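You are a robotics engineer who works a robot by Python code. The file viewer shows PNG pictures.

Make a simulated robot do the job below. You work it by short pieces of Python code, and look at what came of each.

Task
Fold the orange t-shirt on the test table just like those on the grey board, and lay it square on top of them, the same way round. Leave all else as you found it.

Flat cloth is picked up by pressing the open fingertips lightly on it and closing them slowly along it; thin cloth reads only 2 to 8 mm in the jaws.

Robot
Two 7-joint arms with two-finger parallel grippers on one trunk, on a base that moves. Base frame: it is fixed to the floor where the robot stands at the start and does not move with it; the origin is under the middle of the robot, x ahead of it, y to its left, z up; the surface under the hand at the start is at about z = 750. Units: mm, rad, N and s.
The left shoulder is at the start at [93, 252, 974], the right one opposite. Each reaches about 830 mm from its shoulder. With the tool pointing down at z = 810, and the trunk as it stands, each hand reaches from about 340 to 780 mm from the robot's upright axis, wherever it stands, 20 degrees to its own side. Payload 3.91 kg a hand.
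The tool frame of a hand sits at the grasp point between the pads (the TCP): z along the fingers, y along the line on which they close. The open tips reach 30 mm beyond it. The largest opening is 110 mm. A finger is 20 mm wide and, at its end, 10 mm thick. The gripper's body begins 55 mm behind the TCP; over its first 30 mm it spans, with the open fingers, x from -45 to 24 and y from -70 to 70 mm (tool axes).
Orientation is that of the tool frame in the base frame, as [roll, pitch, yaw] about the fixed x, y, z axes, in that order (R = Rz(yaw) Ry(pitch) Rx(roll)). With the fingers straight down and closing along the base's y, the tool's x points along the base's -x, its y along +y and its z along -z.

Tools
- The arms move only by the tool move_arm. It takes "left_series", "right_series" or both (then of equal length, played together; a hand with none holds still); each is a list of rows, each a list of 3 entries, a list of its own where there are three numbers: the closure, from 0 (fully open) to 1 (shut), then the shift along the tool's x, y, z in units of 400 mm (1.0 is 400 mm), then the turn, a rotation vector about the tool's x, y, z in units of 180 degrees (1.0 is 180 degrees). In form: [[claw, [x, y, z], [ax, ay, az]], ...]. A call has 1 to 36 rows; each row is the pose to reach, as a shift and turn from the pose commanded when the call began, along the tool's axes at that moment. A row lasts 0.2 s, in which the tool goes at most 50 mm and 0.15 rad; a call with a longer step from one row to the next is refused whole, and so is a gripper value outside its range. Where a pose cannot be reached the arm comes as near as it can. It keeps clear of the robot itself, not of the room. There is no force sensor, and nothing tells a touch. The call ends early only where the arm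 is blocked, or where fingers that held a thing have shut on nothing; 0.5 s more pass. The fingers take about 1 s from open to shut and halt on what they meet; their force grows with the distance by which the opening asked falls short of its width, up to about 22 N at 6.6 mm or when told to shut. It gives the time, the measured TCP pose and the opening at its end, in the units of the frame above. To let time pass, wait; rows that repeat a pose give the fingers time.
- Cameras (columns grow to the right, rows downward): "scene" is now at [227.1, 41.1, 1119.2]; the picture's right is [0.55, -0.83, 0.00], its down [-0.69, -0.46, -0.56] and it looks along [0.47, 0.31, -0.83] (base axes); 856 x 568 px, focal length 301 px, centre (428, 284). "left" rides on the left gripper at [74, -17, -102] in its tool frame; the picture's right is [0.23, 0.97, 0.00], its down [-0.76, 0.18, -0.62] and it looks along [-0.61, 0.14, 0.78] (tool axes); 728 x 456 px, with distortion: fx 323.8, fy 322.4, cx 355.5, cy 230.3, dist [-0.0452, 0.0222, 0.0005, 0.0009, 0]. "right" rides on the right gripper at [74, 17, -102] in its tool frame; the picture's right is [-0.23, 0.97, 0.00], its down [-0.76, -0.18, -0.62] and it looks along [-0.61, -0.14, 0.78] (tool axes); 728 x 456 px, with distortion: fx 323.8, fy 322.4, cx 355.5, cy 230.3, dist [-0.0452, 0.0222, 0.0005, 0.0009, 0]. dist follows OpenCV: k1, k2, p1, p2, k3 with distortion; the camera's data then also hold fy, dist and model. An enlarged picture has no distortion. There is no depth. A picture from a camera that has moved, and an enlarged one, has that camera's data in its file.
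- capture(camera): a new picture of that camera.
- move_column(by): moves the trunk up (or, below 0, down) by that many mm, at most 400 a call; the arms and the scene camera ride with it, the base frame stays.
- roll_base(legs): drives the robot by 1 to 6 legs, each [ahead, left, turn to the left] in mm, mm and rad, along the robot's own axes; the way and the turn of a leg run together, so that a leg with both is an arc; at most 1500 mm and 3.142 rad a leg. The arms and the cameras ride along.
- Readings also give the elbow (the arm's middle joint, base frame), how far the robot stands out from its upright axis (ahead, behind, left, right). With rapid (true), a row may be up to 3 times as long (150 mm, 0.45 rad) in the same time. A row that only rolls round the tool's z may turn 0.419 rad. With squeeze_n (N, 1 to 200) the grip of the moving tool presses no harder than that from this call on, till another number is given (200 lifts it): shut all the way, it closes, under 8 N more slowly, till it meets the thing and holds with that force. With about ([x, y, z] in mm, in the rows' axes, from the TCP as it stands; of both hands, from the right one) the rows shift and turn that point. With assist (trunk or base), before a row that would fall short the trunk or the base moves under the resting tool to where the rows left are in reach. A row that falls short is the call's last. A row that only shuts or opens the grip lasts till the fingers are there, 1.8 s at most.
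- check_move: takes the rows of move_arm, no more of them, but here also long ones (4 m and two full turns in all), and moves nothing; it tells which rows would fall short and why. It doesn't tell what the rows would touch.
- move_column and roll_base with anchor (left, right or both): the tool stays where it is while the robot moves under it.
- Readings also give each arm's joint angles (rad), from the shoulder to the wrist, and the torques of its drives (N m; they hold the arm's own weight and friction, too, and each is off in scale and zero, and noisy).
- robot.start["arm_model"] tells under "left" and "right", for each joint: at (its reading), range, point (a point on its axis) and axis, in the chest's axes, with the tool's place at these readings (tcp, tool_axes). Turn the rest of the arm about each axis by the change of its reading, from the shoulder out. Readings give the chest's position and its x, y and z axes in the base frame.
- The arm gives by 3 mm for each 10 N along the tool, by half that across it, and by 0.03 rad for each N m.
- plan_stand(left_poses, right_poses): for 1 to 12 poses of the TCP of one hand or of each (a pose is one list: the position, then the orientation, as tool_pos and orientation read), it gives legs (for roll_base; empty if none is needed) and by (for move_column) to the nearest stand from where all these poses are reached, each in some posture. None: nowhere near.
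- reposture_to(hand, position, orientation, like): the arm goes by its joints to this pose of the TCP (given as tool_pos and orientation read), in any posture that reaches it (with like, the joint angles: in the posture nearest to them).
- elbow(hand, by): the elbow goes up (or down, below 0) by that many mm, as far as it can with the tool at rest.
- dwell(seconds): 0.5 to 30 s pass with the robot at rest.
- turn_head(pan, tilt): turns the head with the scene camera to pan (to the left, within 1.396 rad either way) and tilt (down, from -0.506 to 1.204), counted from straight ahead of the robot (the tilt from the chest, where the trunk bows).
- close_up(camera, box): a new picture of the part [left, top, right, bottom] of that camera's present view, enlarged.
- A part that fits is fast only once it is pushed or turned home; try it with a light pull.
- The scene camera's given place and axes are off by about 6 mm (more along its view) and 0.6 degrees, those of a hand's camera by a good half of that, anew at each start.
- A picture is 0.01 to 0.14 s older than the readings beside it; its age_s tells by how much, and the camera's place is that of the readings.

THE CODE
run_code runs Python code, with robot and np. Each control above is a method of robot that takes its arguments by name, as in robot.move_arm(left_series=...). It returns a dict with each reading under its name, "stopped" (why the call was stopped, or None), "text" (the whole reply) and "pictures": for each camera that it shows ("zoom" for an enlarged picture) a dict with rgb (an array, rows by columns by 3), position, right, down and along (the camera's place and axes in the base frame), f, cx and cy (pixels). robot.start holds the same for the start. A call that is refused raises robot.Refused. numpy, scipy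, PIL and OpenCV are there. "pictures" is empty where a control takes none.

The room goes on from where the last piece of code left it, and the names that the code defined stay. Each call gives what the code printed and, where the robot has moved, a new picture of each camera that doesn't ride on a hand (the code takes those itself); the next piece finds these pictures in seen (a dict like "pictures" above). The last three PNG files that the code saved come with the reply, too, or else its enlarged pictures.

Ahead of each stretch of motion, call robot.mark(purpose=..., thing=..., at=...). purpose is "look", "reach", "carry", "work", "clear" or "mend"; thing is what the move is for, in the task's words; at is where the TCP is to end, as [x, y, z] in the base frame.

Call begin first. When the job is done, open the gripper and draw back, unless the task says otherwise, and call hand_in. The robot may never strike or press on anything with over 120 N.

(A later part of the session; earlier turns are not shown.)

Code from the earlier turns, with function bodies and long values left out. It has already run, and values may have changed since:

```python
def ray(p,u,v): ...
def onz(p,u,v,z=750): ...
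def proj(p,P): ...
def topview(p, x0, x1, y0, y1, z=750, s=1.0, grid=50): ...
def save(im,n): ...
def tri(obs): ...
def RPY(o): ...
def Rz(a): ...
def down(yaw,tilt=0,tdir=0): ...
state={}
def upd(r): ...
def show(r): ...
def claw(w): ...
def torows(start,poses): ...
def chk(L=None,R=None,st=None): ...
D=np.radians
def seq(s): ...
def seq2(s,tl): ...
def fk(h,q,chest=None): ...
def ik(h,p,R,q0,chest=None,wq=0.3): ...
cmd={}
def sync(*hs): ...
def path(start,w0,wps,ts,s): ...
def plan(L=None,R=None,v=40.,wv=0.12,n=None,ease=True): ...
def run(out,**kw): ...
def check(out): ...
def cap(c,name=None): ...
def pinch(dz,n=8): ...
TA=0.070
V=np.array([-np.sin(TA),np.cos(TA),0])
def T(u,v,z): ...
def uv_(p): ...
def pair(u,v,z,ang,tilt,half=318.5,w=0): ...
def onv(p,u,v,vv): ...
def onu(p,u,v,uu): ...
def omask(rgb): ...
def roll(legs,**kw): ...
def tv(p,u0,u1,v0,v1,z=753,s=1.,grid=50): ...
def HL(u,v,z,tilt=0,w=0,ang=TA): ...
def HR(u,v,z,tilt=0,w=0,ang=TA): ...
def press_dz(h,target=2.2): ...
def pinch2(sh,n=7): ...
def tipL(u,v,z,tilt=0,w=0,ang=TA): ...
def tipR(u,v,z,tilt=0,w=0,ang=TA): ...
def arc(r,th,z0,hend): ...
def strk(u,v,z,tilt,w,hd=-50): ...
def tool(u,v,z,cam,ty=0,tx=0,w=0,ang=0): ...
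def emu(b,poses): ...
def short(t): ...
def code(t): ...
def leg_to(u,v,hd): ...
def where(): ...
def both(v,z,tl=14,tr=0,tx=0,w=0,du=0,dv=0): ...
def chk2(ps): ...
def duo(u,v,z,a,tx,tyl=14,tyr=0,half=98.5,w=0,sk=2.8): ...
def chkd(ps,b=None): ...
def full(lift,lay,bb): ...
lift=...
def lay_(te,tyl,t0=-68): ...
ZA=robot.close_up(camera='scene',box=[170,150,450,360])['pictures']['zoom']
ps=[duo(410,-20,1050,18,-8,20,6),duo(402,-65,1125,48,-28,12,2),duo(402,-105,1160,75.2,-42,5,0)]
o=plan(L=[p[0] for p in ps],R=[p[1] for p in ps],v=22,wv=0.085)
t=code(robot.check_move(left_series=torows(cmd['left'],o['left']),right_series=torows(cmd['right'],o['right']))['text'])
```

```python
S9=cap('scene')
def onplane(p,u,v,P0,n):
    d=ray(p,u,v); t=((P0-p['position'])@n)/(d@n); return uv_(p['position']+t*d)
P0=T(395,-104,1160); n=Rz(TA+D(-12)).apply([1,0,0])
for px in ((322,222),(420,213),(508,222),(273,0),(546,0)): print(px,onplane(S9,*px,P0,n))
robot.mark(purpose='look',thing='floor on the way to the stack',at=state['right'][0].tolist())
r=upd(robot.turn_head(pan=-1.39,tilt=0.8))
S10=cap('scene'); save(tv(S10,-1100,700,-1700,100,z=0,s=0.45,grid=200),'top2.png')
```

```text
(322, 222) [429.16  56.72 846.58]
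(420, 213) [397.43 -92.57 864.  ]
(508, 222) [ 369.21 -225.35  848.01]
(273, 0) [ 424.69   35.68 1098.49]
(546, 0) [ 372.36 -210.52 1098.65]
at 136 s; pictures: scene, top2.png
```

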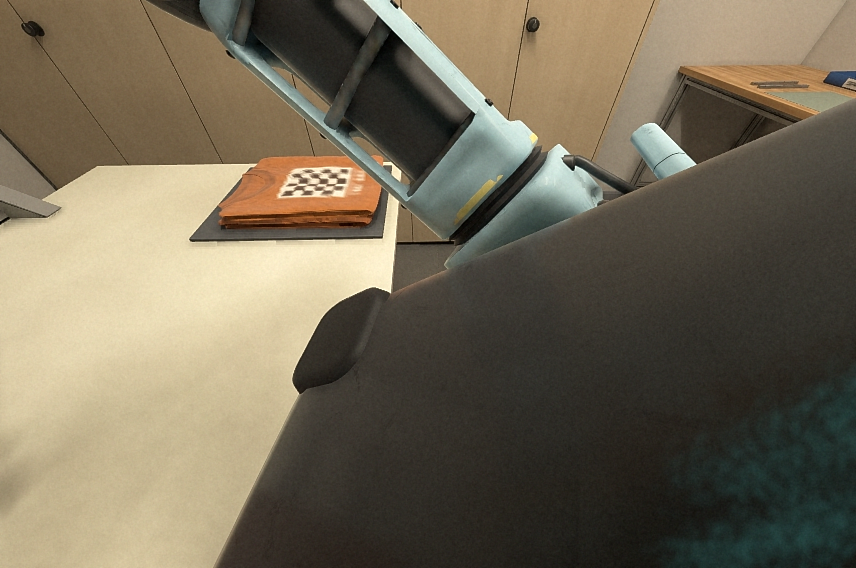

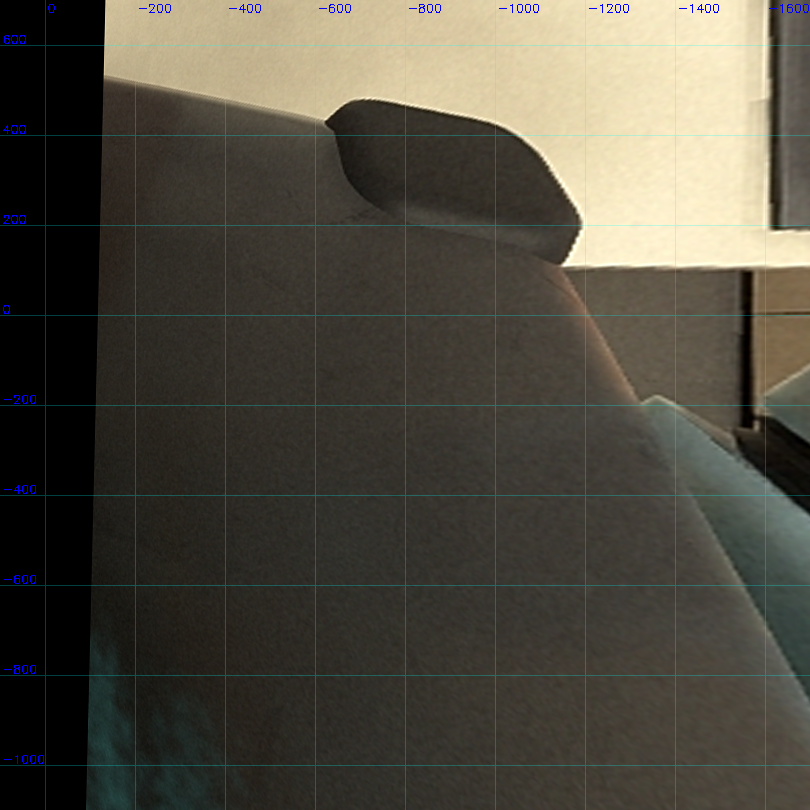

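```python
for z in (720,800,900): print(z,[uv_(onz(S10,*px,z))[:2] for px in ((681,67),(682,73),(825,113),(830,66))])
print([onv(S10,681,67,v) for v in (-1540,-1900)])
```

```text
720 [array([-1771.24, -2445.83]), array([-1671.65, -2275.05]), array([-1823.55, -1502.74]), array([-2776.07, -2453.38])]
800 [array([-1444.2 , -1996.98]), array([-1363.63, -1858.83]), array([-1486.51, -1234.04]), array([-2257.08, -2003.09])]
900 [array([-1035.39, -1435.91]), array([ -978.61, -1338.54]), array([-1065.22,  -898.16]), array([-1608.35, -1440.22])]
[array([-1111.23, -1540.  ,   881.45]), array([-1373.54, -1900.  ,   817.28])]
at 136 s; pictures: none, as the robot has not moved
```

```python
r=upd(robot.turn_head(pan=0,tilt=0.7))
robot.mark(purpose='carry',thing='folded orange t-shirt, onto the stack',at=T(50,-776,840).tolist())
lg=leg_to(-458,-795,0); print(lg)
r=roll([lg]); where(); print(r['clock'])
L5=cap('left','left.png'); R5=cap('right','right.png')
```

```text
[-154.49275127815673, -843.8423366124462, 0.20900000000000002]
base [-459.77 -808.42] -1.1
left tip [ 175.02 -716.83 1164.43] w 5.7
right tip [ 170.87 -914.36 1159.24] w 7.8
146.0
at 146 s; pictures: scene, left.png, right.png
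```

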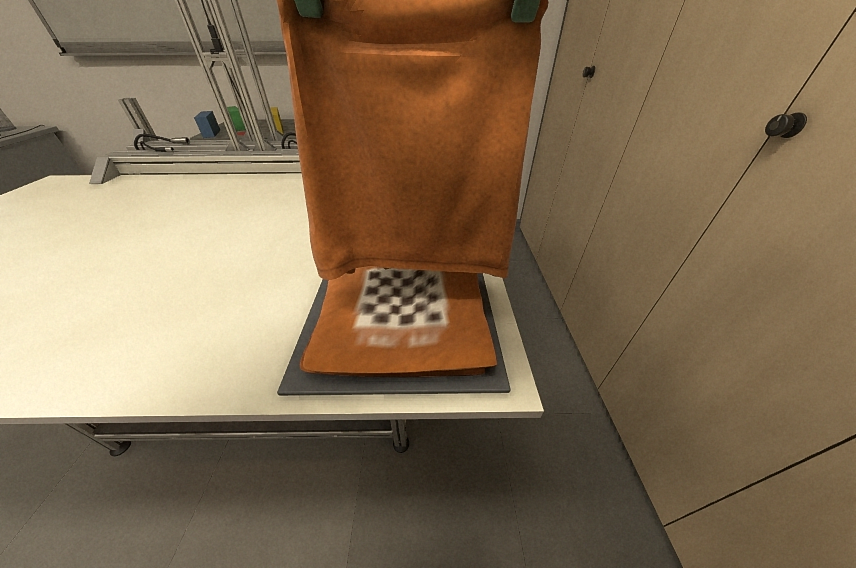

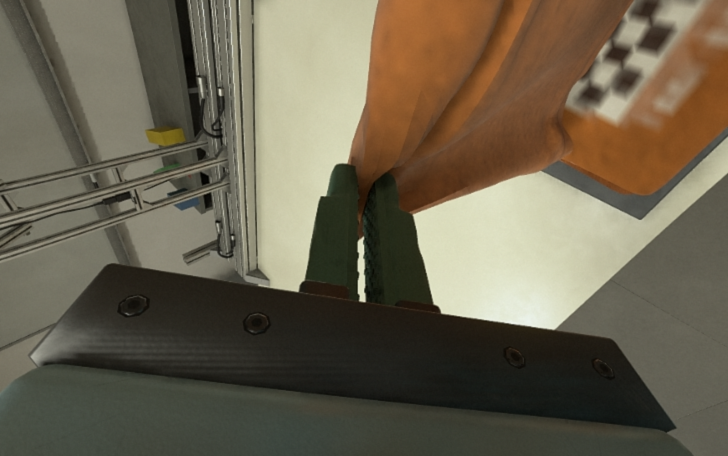

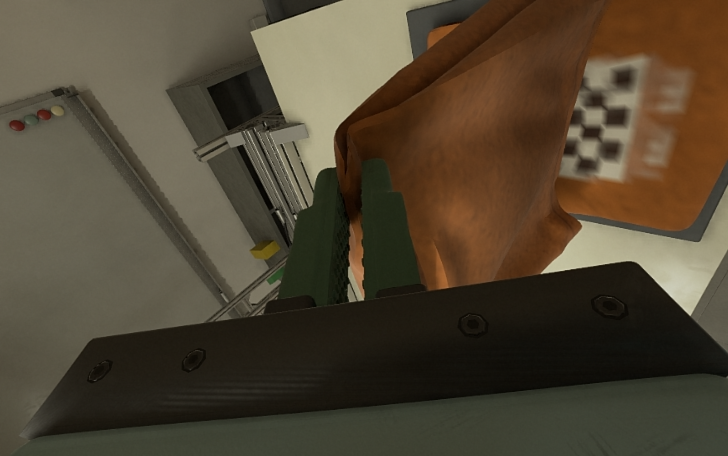

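```python
S11=cap('scene')
ZA=robot.close_up(camera='scene',box=[260,230,540,410])['pictures']['zoom']; save(ZA['rgb'],'z0.png')
save(np.hstack([tv(ZA,-20,440,-980,-580,z=797,s=1.5),tv(R5,-20,440,-980,-580,z=797,s=1.5)]),'top2.png')
P0=T(176,-815,1160); n=Rz(TA+D(-1.1)).apply([1,0,0])
for nm,px in dict(fL=(310,17),fR=(524,22),topL=(281,15),topR=(546,15),midL=(299,150),midR=(525,150),botL=(316,270),botR=(508,272),hemC=(420,268)).items(): print(nm,onplane(S11,*px,P0,n))
X,res=tri([(L5,571,147),(R5,581,227),(S11,326,280)]); print('hem left corner',uv_(X),res)
```

```text
fL [ 178.1  -705.38 1156.91]
fR [ 174.18 -909.76 1153.3 ]
topL [ 178.63 -678.12 1158.34]
topR [ 173.8  -929.52 1158.29]
midL [ 178.95 -661.43 1036.25]
midR [ 173.7  -934.89 1036.78]
botL [ 179.4  -637.98  852.91]
botR [ 173.48 -946.31  850.44]
hemC [ 176.19 -805.1   857.77]
hem left corner [ 129.49 -680.71  868.84] [ 6.79  6.51 10.83]
at 148 s; pictures: z0.png, top2.png
```

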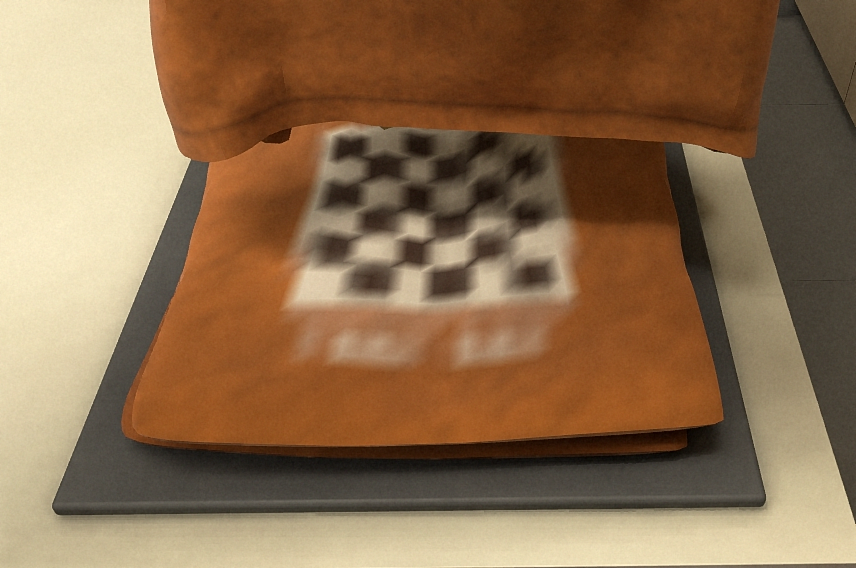

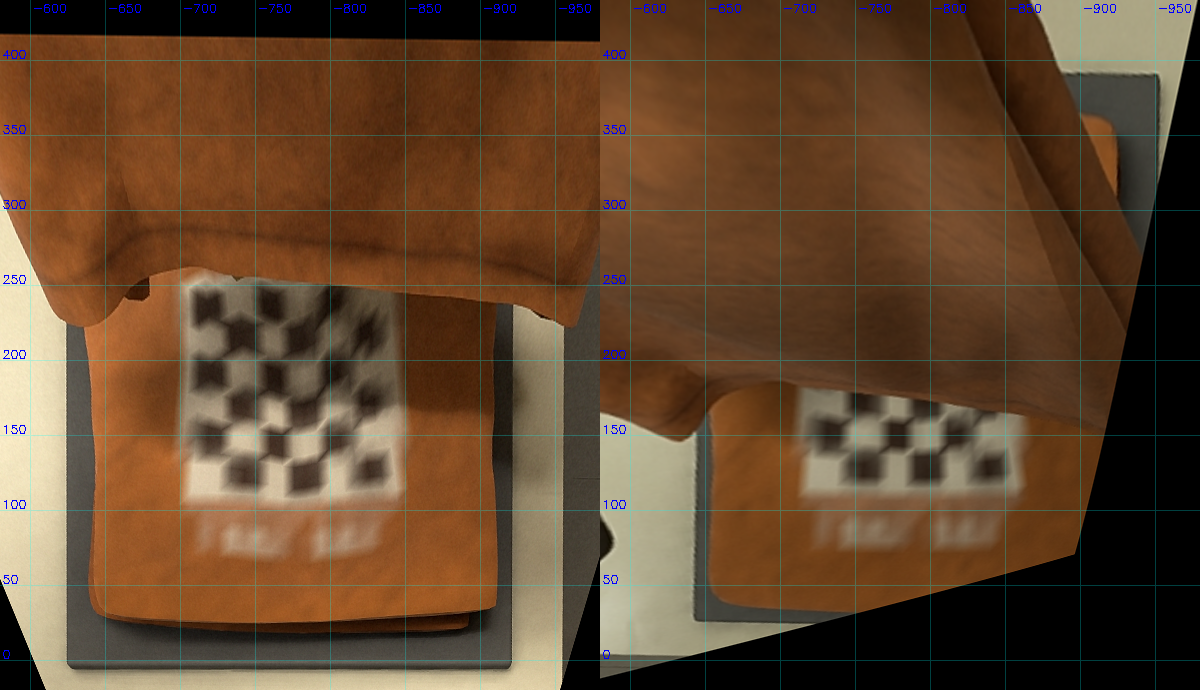

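```python
def fin(u,z,tx,v=-792,dl=2.,tyl=4,w=0,th=0):
    "dl: how much further along the cloth the left pinch sits; th: slope of the cloth at the hands, 90 = hanging"
    L=tool(u+dl*np.cos(D(th))/2,v+98.7,z+3.5-dl*np.sin(D(th)),-1,tyl,tx,w,90); R=tool(u-dl*np.cos(D(th))/2,v-98.7,z,-1,0,tx,w,90)
    return L,R
p1=[fin(330,1162,-62,th=90),fin(395,1148,-72,th=90)]
p2=[fin(374,1102,-68,th=90),fin(308,1050,-58,th=85),fin(236,1000,-48,th=80),fin(148,915,-35,th=60),fin(94,860,-30,th=40)]
p3=[fin(60,826,-30,th=15),fin(51,816,-30)]
print(chkd(p1+p2+p3+[fin(15,840,-30,w=30)]))
o=plan(L=[p[0] for p in p1],R=[p[1] for p in p1],v=20,wv=0.07); print(len(o['left']))
t=code(robot.check_move(left_series=torows(cmd['left'],o['left']),right_series=torows(cmd['right'],o['right']))['text']); print(t)
if t=='ok':
    r=run(o); where()
    L5=cap('left','left.png'); R5=cap('right','right.png')
    ZA=robot.close_up(camera='scene',box=[280,170,530,340])['pictures']['zoom']; save(ZA['rgb'],'z0.png')
```

```text
L10:shoulder) 34.0 
14
ok
left err [-0.08 -0.05 -0.15] 0.003
right err [-0.37 -1.21  0.23] 0.004
base [-459.78 -808.62] -1.1
left tip [ 394.89 -693.29 1149.27] w 5.4
right tip [ 394.55 -891.93 1148.23] w 7.8
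at 152 s; pictures: scene, left.png, right.png, z0.png
```

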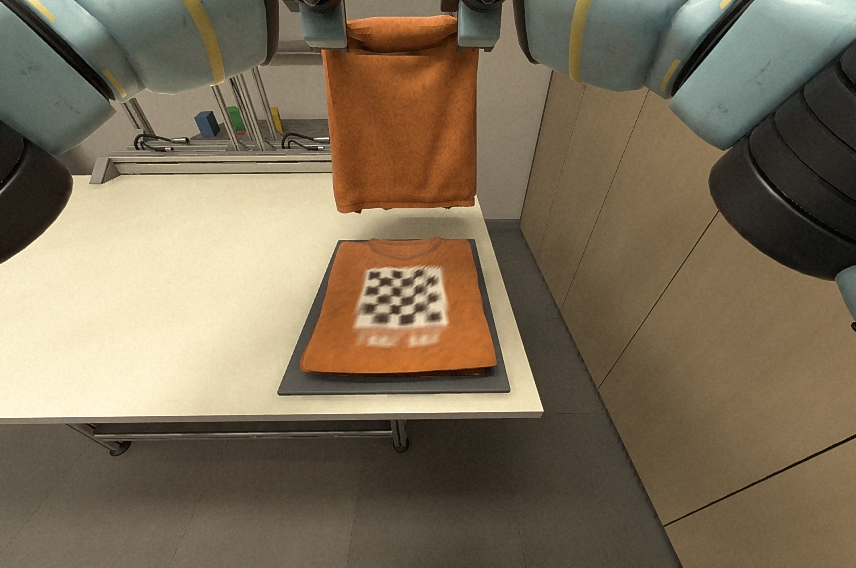

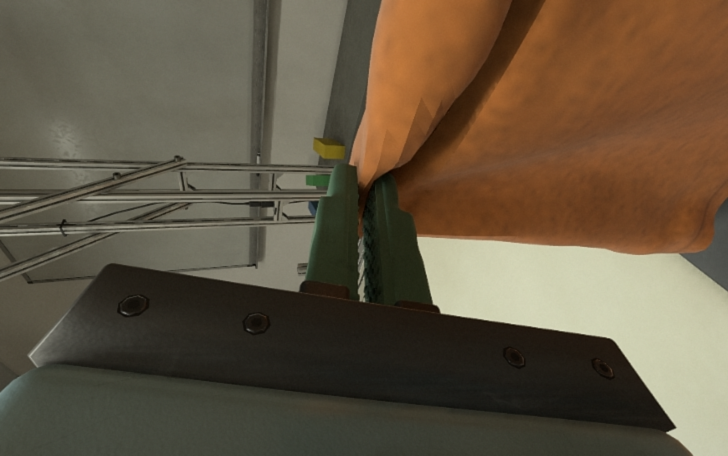

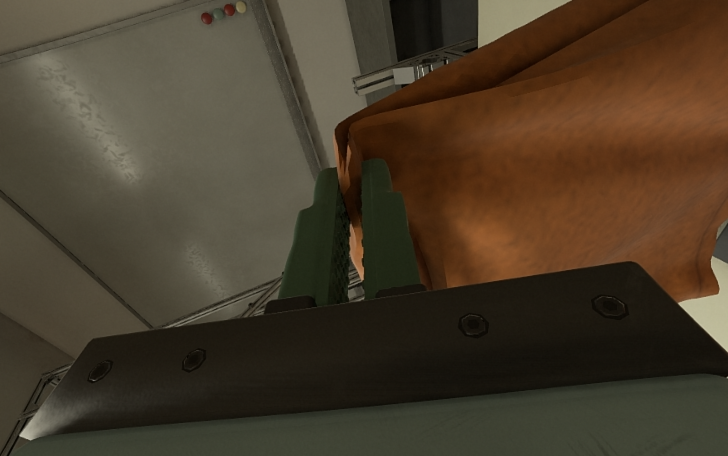

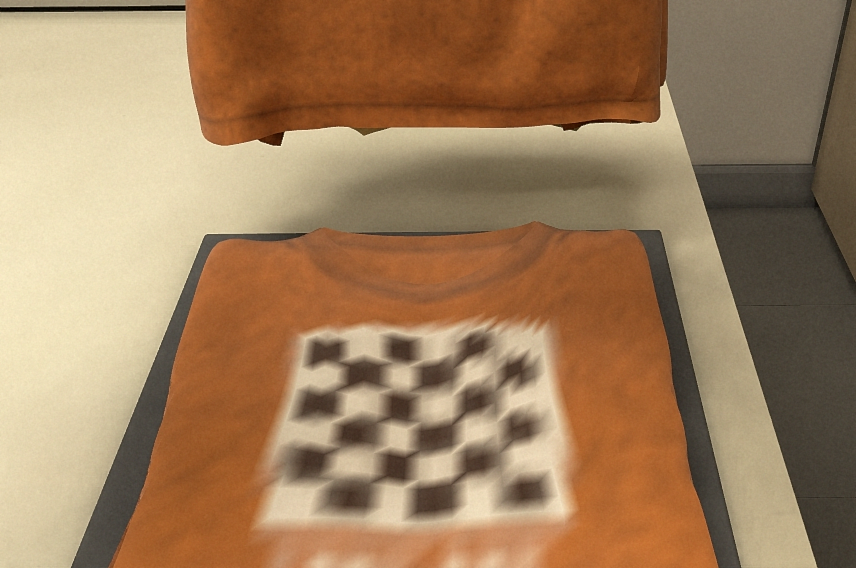

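```python
S12=cap('scene')
ZREF=robot.close_up(camera='scene',box=[260,215,540,405])['pictures']['zoom']
ZB=robot.close_up(camera='scene',box=[280,0,530,230])['pictures']['zoom']; save(ZB['rgb'],'z1.png')
save(tv(ZREF,-20,440,-980,-580,z=795,s=1.8),'top2.png')
for nm,px in dict(topL=(322,55),topR=(479,55),midL=(330,140),midR=(476,140),botL=(337,207),botR=(475,204),hemL=(343,213),hemC=(410,208)).items(): print(nm,onu(S12,*px,385))
print('hem L corner',uv_(tri([(R5,718,292),(S12,343,213)])[0]),uv_(tri([(L5,712,250),(S12,339,210)])[0]))
print('collar tip',onu(ZA,365,135,400),onu(ZA,365,135,420))
```

```text
topL [ 385.   -654.87 1117.76]
topR [ 385.   -900.42 1117.6 ]
midL [ 385.   -641.42  994.12]
midR [ 385.   -908.52  993.25]
botL [ 385.   -628.56  862.56]
botR [ 385.   -919.35  867.6 ]
hemL [ 385.   -638.65  848.7 ]
hemC [ 385.   -782.21  859.35]
hem L corner [ 367.51 -651.71  848.42] [ 347.7  -656.55  871.43]
collar tip [ 400.   -729.21  846.7 ] [ 420.   -726.45  836.78]
at 152 s; pictures: z1.png, top2.png
```

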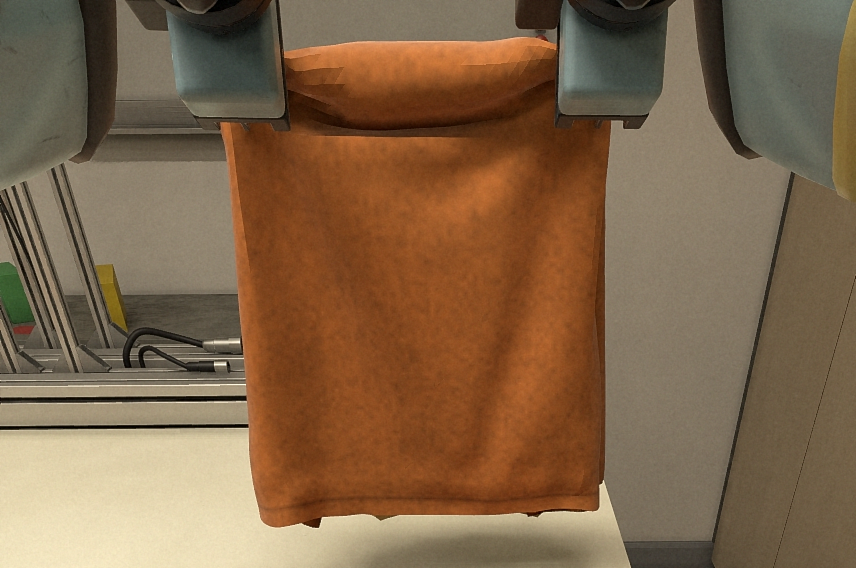

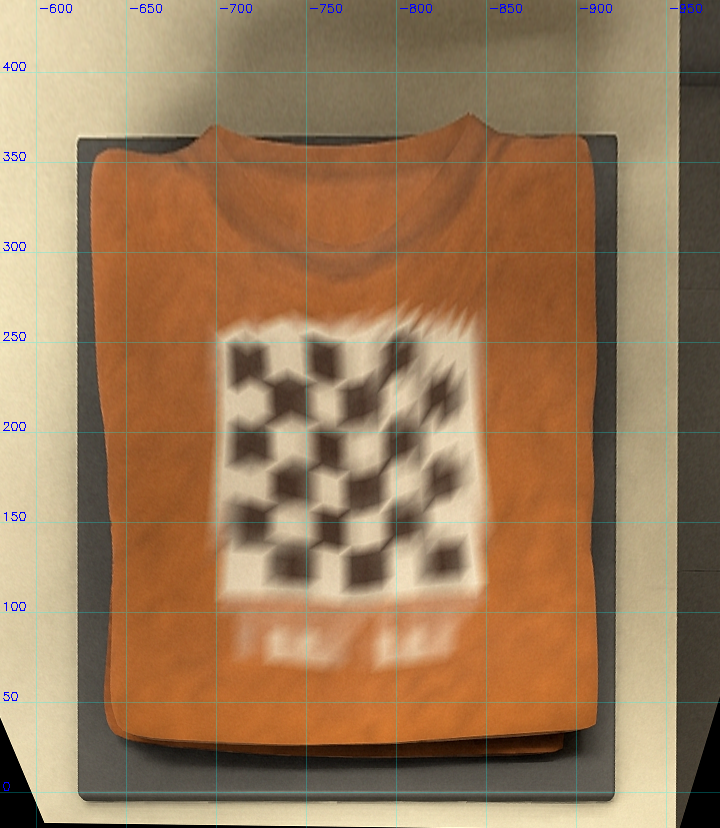

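```python
vv=-788.5
p2=[fin(386,1110,-68,vv,th=90),fin(362,1082,-64,vv,th=90),fin(298,1043,-57,vv,th=85),fin(232,997,-48,vv,th=80),fin(146,912,-35,vv,th=60),fin(97,862,-28,vv,th=40)]
o=plan(L=[p[0] for p in p2],R=[p[1] for p in p2],v=20,wv=0.07); print(len(o['left']))
t=code(robot.check_move(left_series=torows(cmd['left'],o['left']),right_series=torows(cmd['right'],o['right']))['text']); print(t)
if t=='ok':
    r=run(o); where()
    L5=cap('left','left.png'); R5=cap('right','right.png')
    ZA=robot.close_up(camera='scene',box=[260,215,540,405])['pictures']['zoom']; save(ZA['rgb'],'z0.png')
```

```text
23
ok
left err [-0.3  -0.56  0.06] 0.003
right err [ 0.8  -0.72  0.11] 0.005
base [-459.78 -808.62] -1.1
left tip [  97.45 -690.34  864.29] w 5.1
right tip [  96.87 -888.02  862.05] w 7.8
at 158 s; pictures: scene, left.png, right.png, z0.png
```

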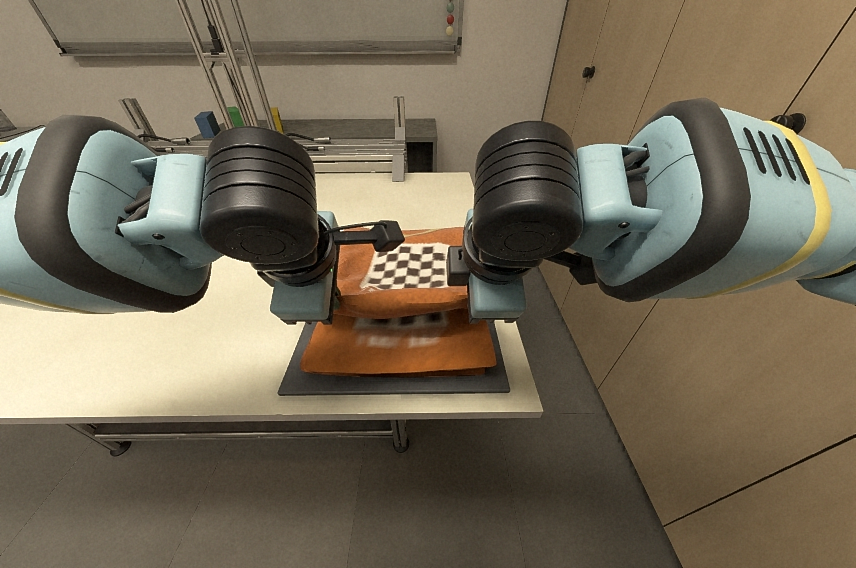

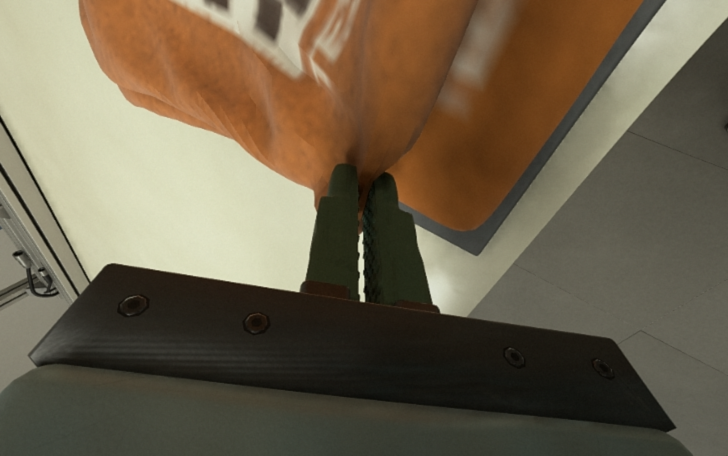

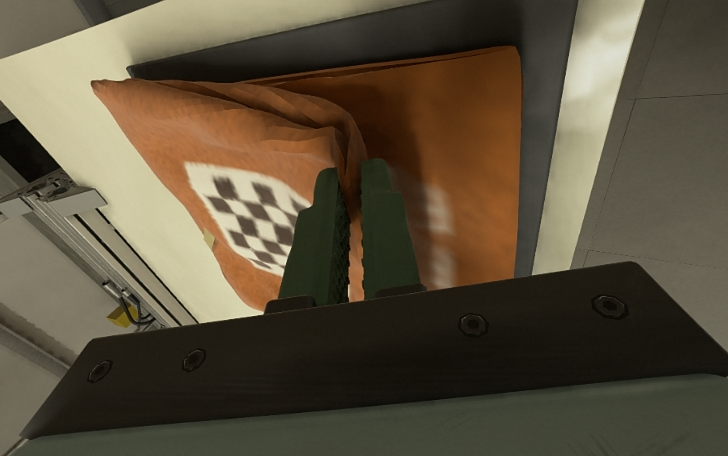

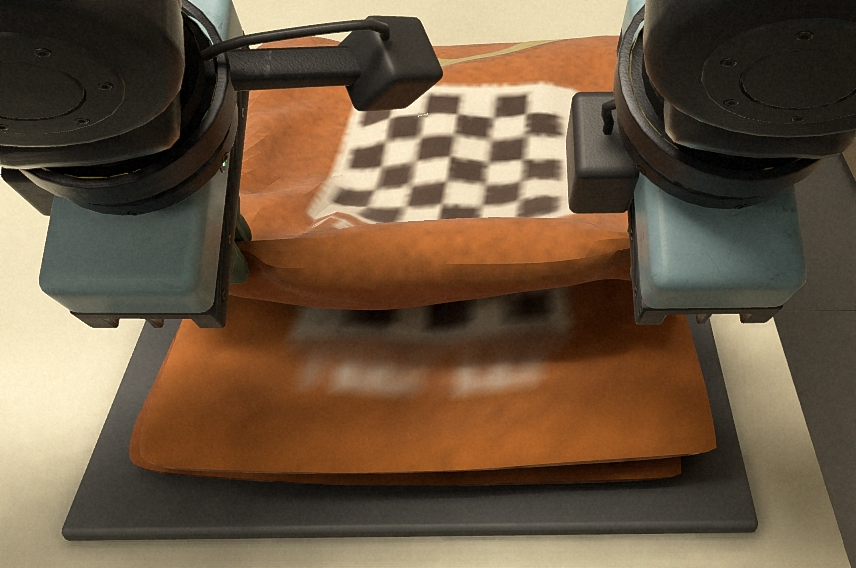

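```python
ZA=robot.close_up(camera='scene',box=[325,205,485,305])['pictures']['zoom']; save(ZA['rgb'],'z0.png')
ZB=robot.close_up(camera='right',box=[70,40,390,320])['pictures']['zoom']; save(ZB['rgb'],'z1.png')
save(np.hstack([tv(ZA,100,480,-950,-600,z=815,s=1.6),tv(R5,100,480,-950,-600,z=815,s=1.6)]),'top2.png')
```

```text
at 158 s; pictures: z0.png, z1.png, top2.png
```

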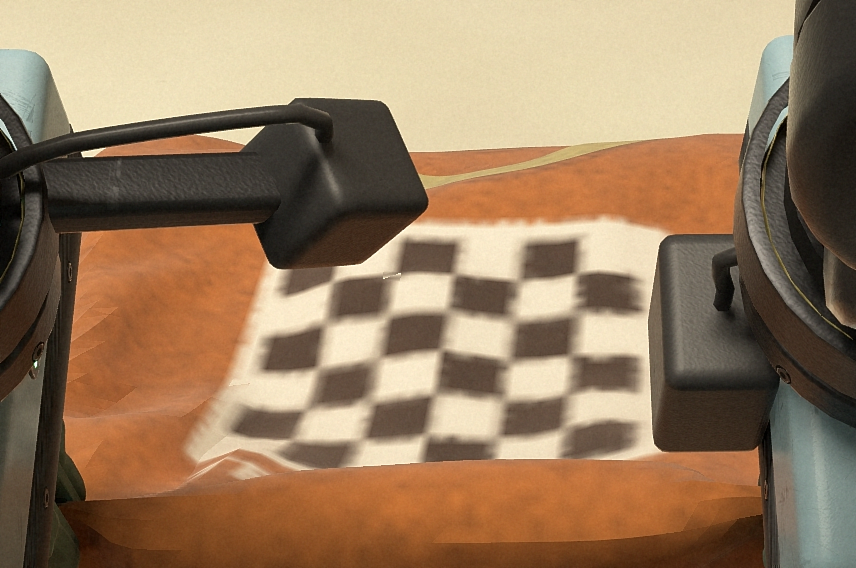

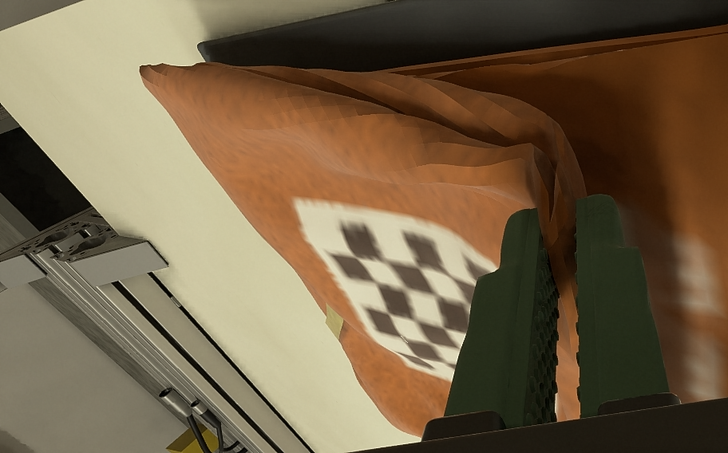

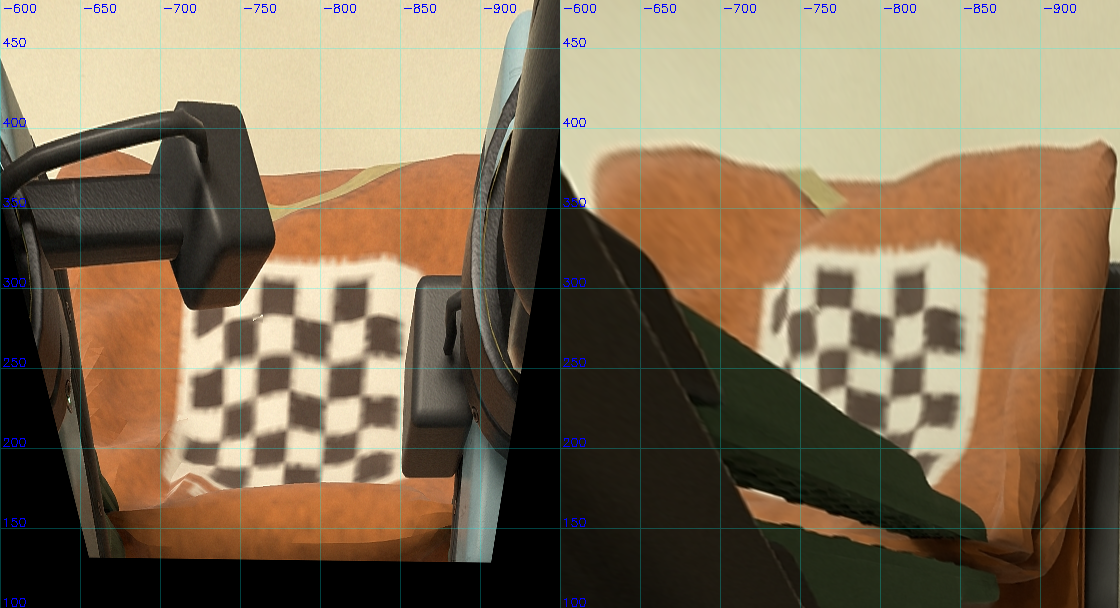

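```python
p3=[fin(68,846,-26,vv,th=20),fin(51,826,-25,vv,th=5)]
o=plan(L=[p[0] for p in p3],R=[p[1] for p in p3],v=12,wv=0.07); print(len(o['left']))
t=code(robot.check_move(left_series=torows(cmd['left'],o['left']),right_series=torows(cmd['right'],o['right']))['text']); print(t)
if t=='ok':
    r=run(o); where()
    L5=cap('left','left.png'); R5=cap('right','right.png')
    ZA=robot.close_up(camera='scene',box=[260,215,540,405])['pictures']['zoom']; save(ZA['rgb'],'z0.png')
```

```text
7
ok
left err [-0.15 -0.15 -0.05] 0.002
right err [ 0.31 -0.88 -0.29] 0.006
base [-459.78 -808.62] -1.1
left tip [  51.82 -689.89  829.27] w 5.1
right tip [  50.34 -888.04  825.75] w 7.8
at 160 s; pictures: scene, left.png, right.png, z0.png
```

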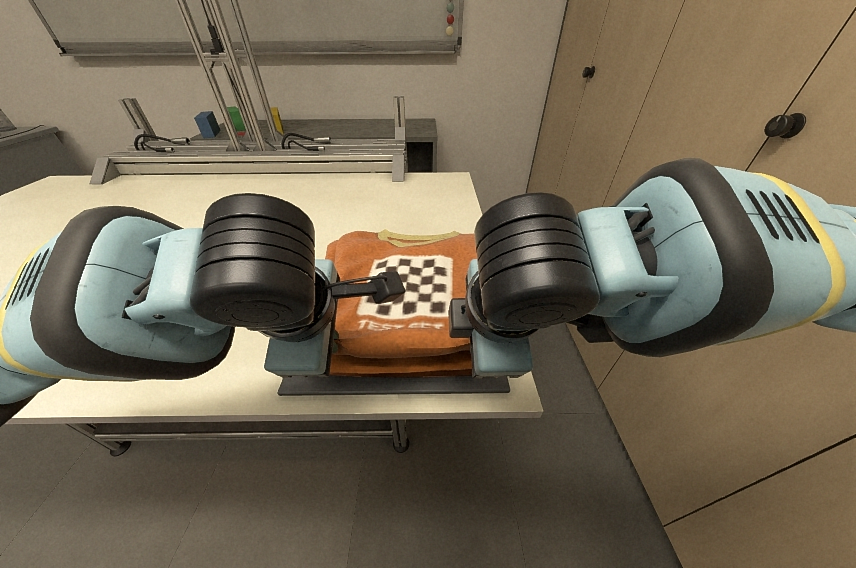

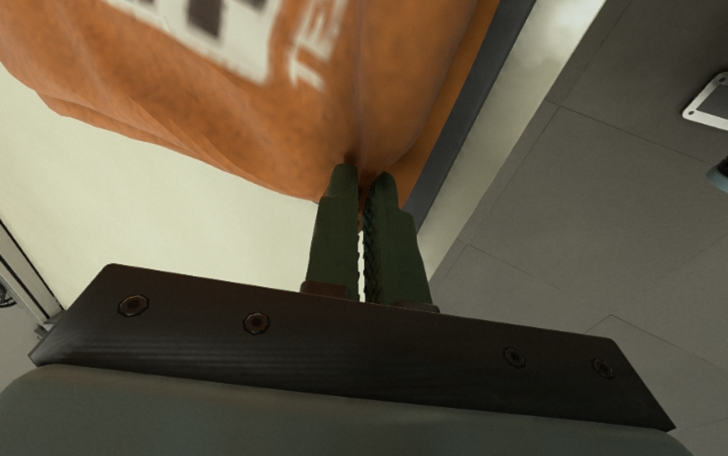

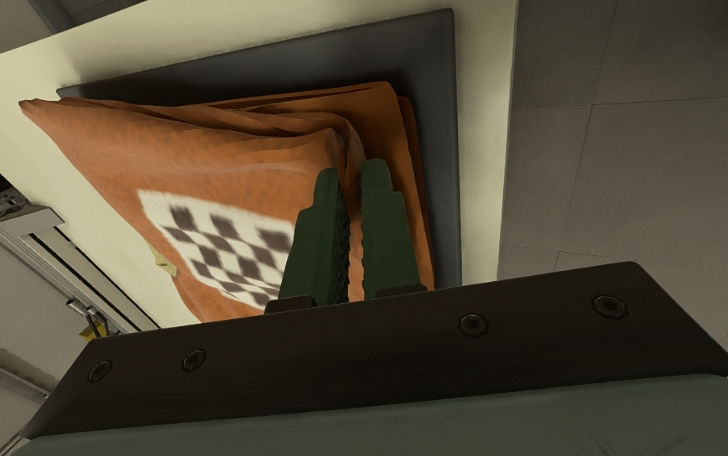

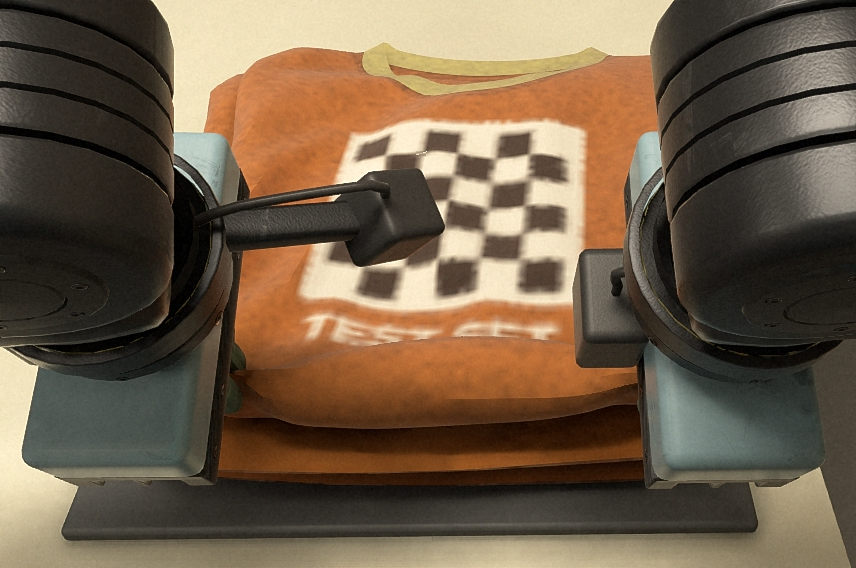

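```python
save(np.hstack([tv(ZREF,-20,440,-960,-600,z=795,s=1.4),tv(ZA,-20,440,-960,-600,z=820,s=1.4),tv(R5,-20,440,-973,-613,z=820,s=1.4)]),'top2.png')
ZB=robot.close_up(camera='right',box=[0,60,440,330])['pictures']['zoom']; save(ZB['rgb'],'z1.png')
ZD=robot.close_up(camera='left',box=[0,0,480,260])['pictures']['zoom']; save(ZD['rgb'],'z2.png')
```

```text
at 160 s; pictures: top2.png, z1.png, z2.png
```

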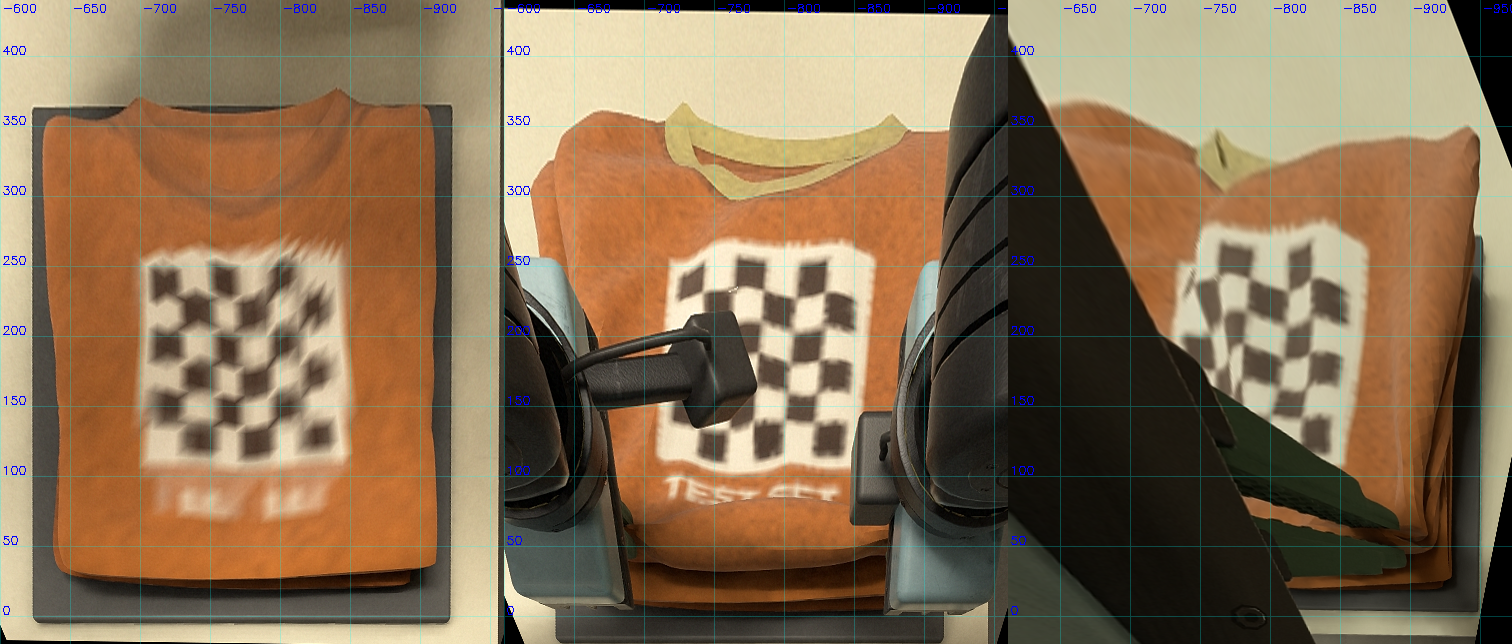

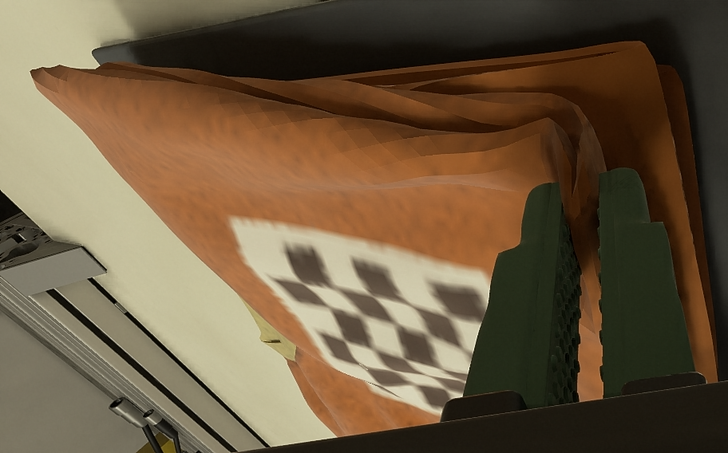

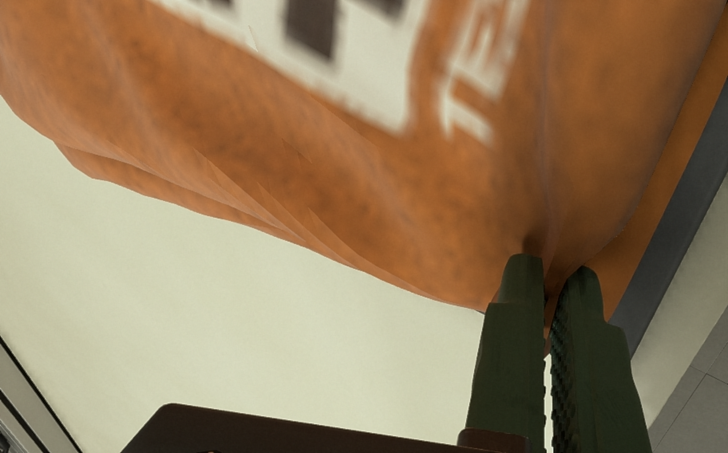

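```python
vv=-785
a=[fin(48,817,-25,vv)]
b_=[fin(46,819,-25,vv,w=28)]
c_=[fin(30,852,-22,vv,w=32),fin(45,910,-15,vv,w=40)]
print(chkd(a+b_+c_))
r=run(plan(L=[p[0] for p in a],R=[p[1] for p in a],v=6,n=3,ease=False)); where()
robot.mark(purpose='clear',thing='folded orange t-shirt',at=c_[-1][0][0].tolist())
r=run(plan(L=[p[0] for p in b_],R=[p[1] for p in b_],v=6,n=4,ease=False)); where()
L5=cap('left','left.png'); R5=cap('right','right.png')
```

```text
L3:shoulder) 13.0 
left err [-0.11 -0.94  0.88] 0.002
right err [ 0.45 -0.46  0.71] 0.007
base [-459.78 -808.62] -1.1
left tip [  48.83 -687.18  821.38] w 5.4
right tip [  47.51 -884.15  817.75] w 7.8
left err [ 0.58 -0.6   0.08] 0.003
right err [ 0.25 -0.42 -0.39] 0.007
base [-459.78 -808.62] -1.1
left tip [  47.55 -686.86  822.59] w 27.8
right tip [  45.36 -884.1   818.68] w 28.1
at 162 s; pictures: scene, left.png, right.png
```

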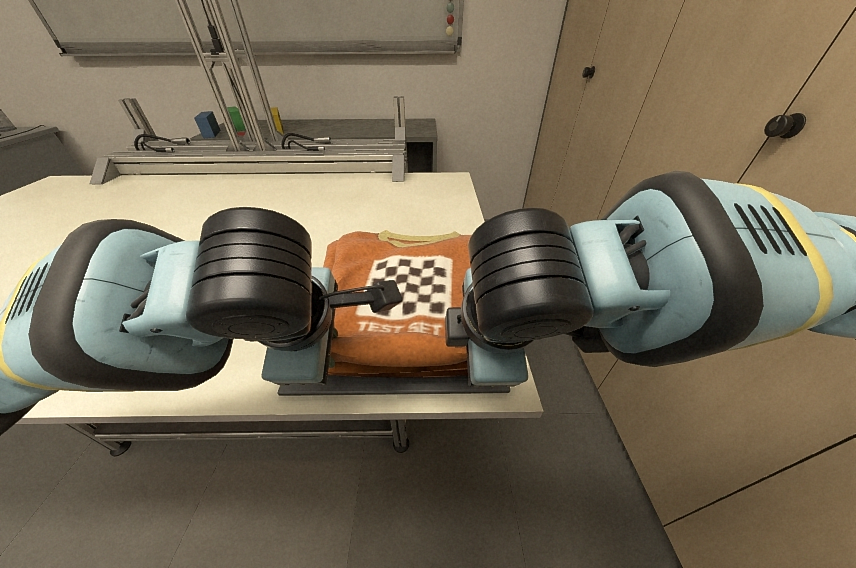

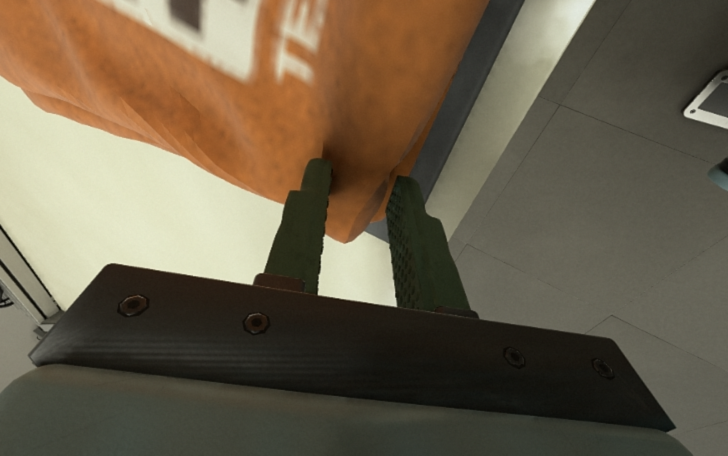

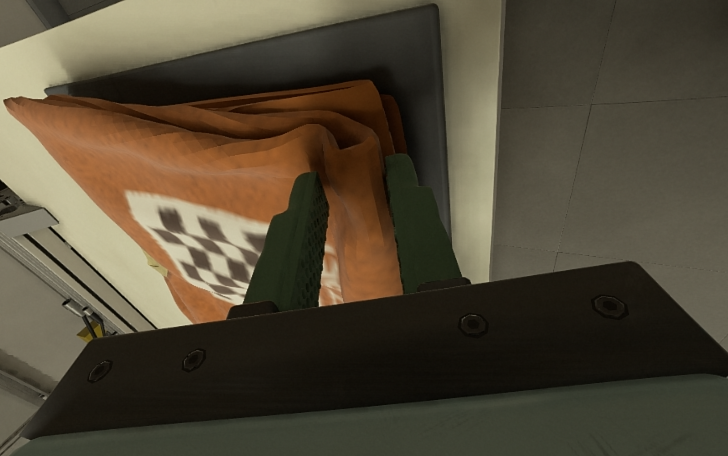

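```python
def spread(p,dv): return (p[0][0]+V*dv,p[0][1],p[0][2]),(p[1][0]-V*dv,p[1][1],p[1][2])
c_=[fin(43,826,-22,vv,w=46),spread(fin(40,862,-15,vv,w=50),3),spread(fin(110,935,-12,vv,tyl=0,w=50),120)]
o=plan(L=[p[0] for p in c_],R=[p[1] for p in c_],v=16); 
t=code(robot.check_move(left_series=torows(cmd['left'],o['left']),right_series=torows(cmd['right'],o['right']))['text']); print(t)
if t=='ok':
    r=run(o); where()
    L5=cap('left'); R5=cap('right','right.png')
    ZA=robot.close_up(camera='scene',box=[260,215,540,405])['pictures']['zoom']; save(ZA['rgb'],'z0.png')
    save(np.hstack([tv(ZREF,-20,440,-960,-600,z=795,s=1.4),tv(ZA,-20,440,-960,-600,z=820,s=1.4),tv(R5,-20,440,-973,-613,z=820,s=1.4)]),'top2.png')
```

```text
ok
left err [-0.71 -0.01  0.26] 0.006
right err [-0.01 -0.55  0.26] 0.006
base [-459.78 -808.62] -1.1
left tip [ 110.35 -566.1   938.77] w 50.2
right tip [  109.1  -1004.33   935.29] w 48.9
at 166 s; pictures: scene, right.png, z0.png, top2.png
```

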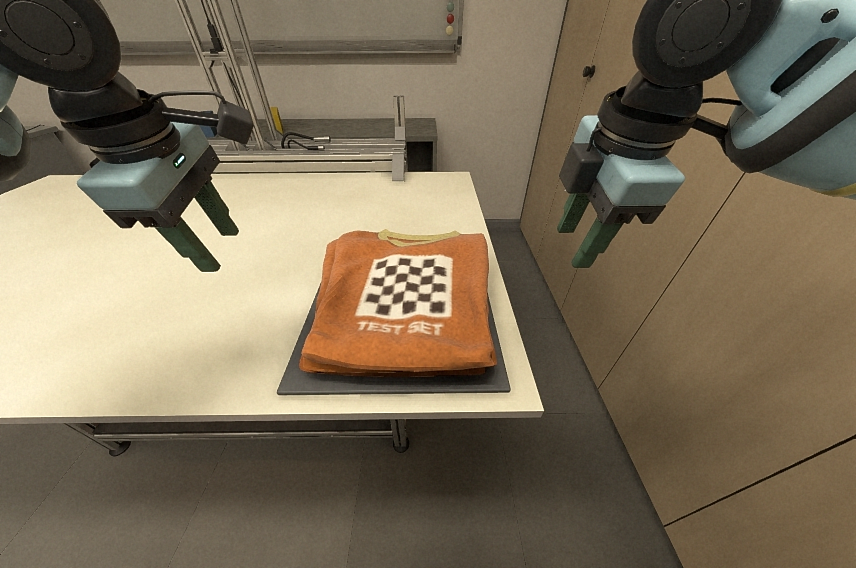

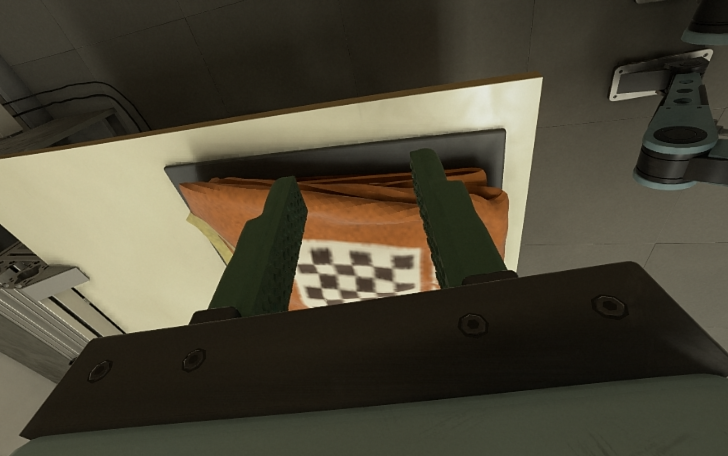

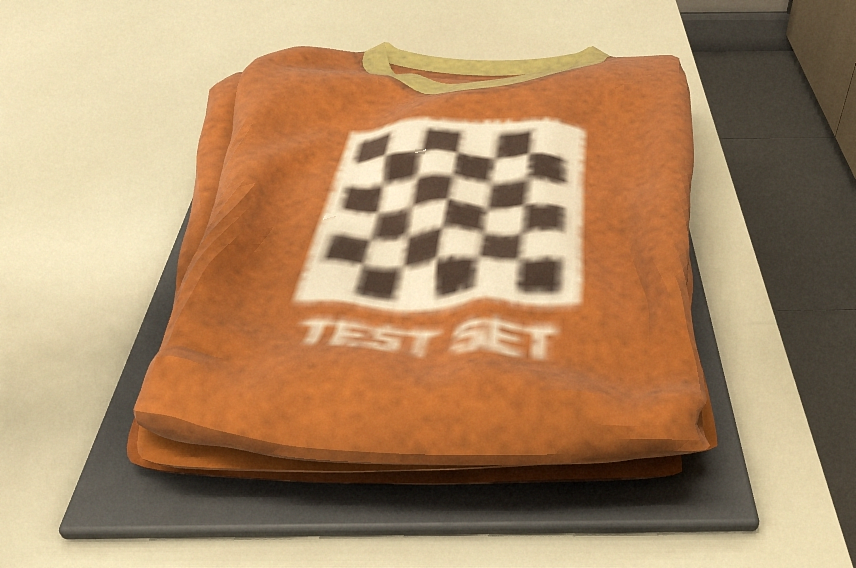

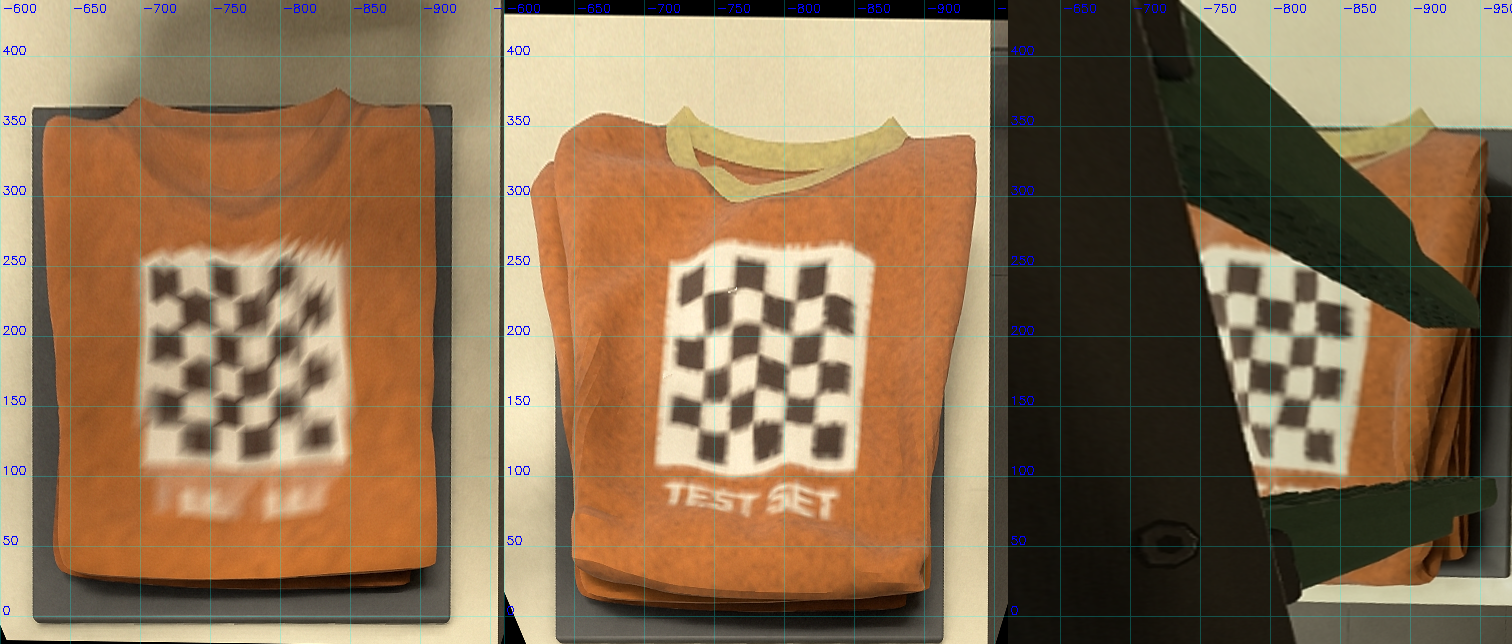

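```python
ZB=robot.close_up(camera='right',box=[150,130,330,260])['pictures']['zoom']
ZD=robot.close_up(camera='right',box=[290,130,530,290])['pictures']['zoom']
save(np.hstack([ZB['rgb'],ZD['rgb']]),'z1.png')
ZE=robot.close_up(camera='scene',box=[295,220,415,320])['pictures']['zoom']; save(ZE['rgb'],'z2.png')
for n,ob in dict(shR=[(R5,181,184),(ZA,679,57)],colR=[(R5,187,219),(ZA,591,46)],printBR=[(R5,421,248),(ZA,584,305)]).items():
    X,res=tri(ob); print(n,uv_(X),res)
print('board FR',uv_(tri([(R5,164,168),(S12,474,239)])[0]),'board NR',uv_(tri([(R5,505,129),(S12,510,389)])[0]))
```

```text
shR [ 361.02 -943.07  803.92] [3.47 3.47]
colR [ 405.08 -883.12  788.09] [3.3 3.3]
printBR [ 101.09 -853.4   820.48] [1.52 1.52]
board FR [ 442.83 -938.24  742.24] board NR [  21.32 -936.59  753.14]
at 166 s; pictures: z1.png, z2.png
```

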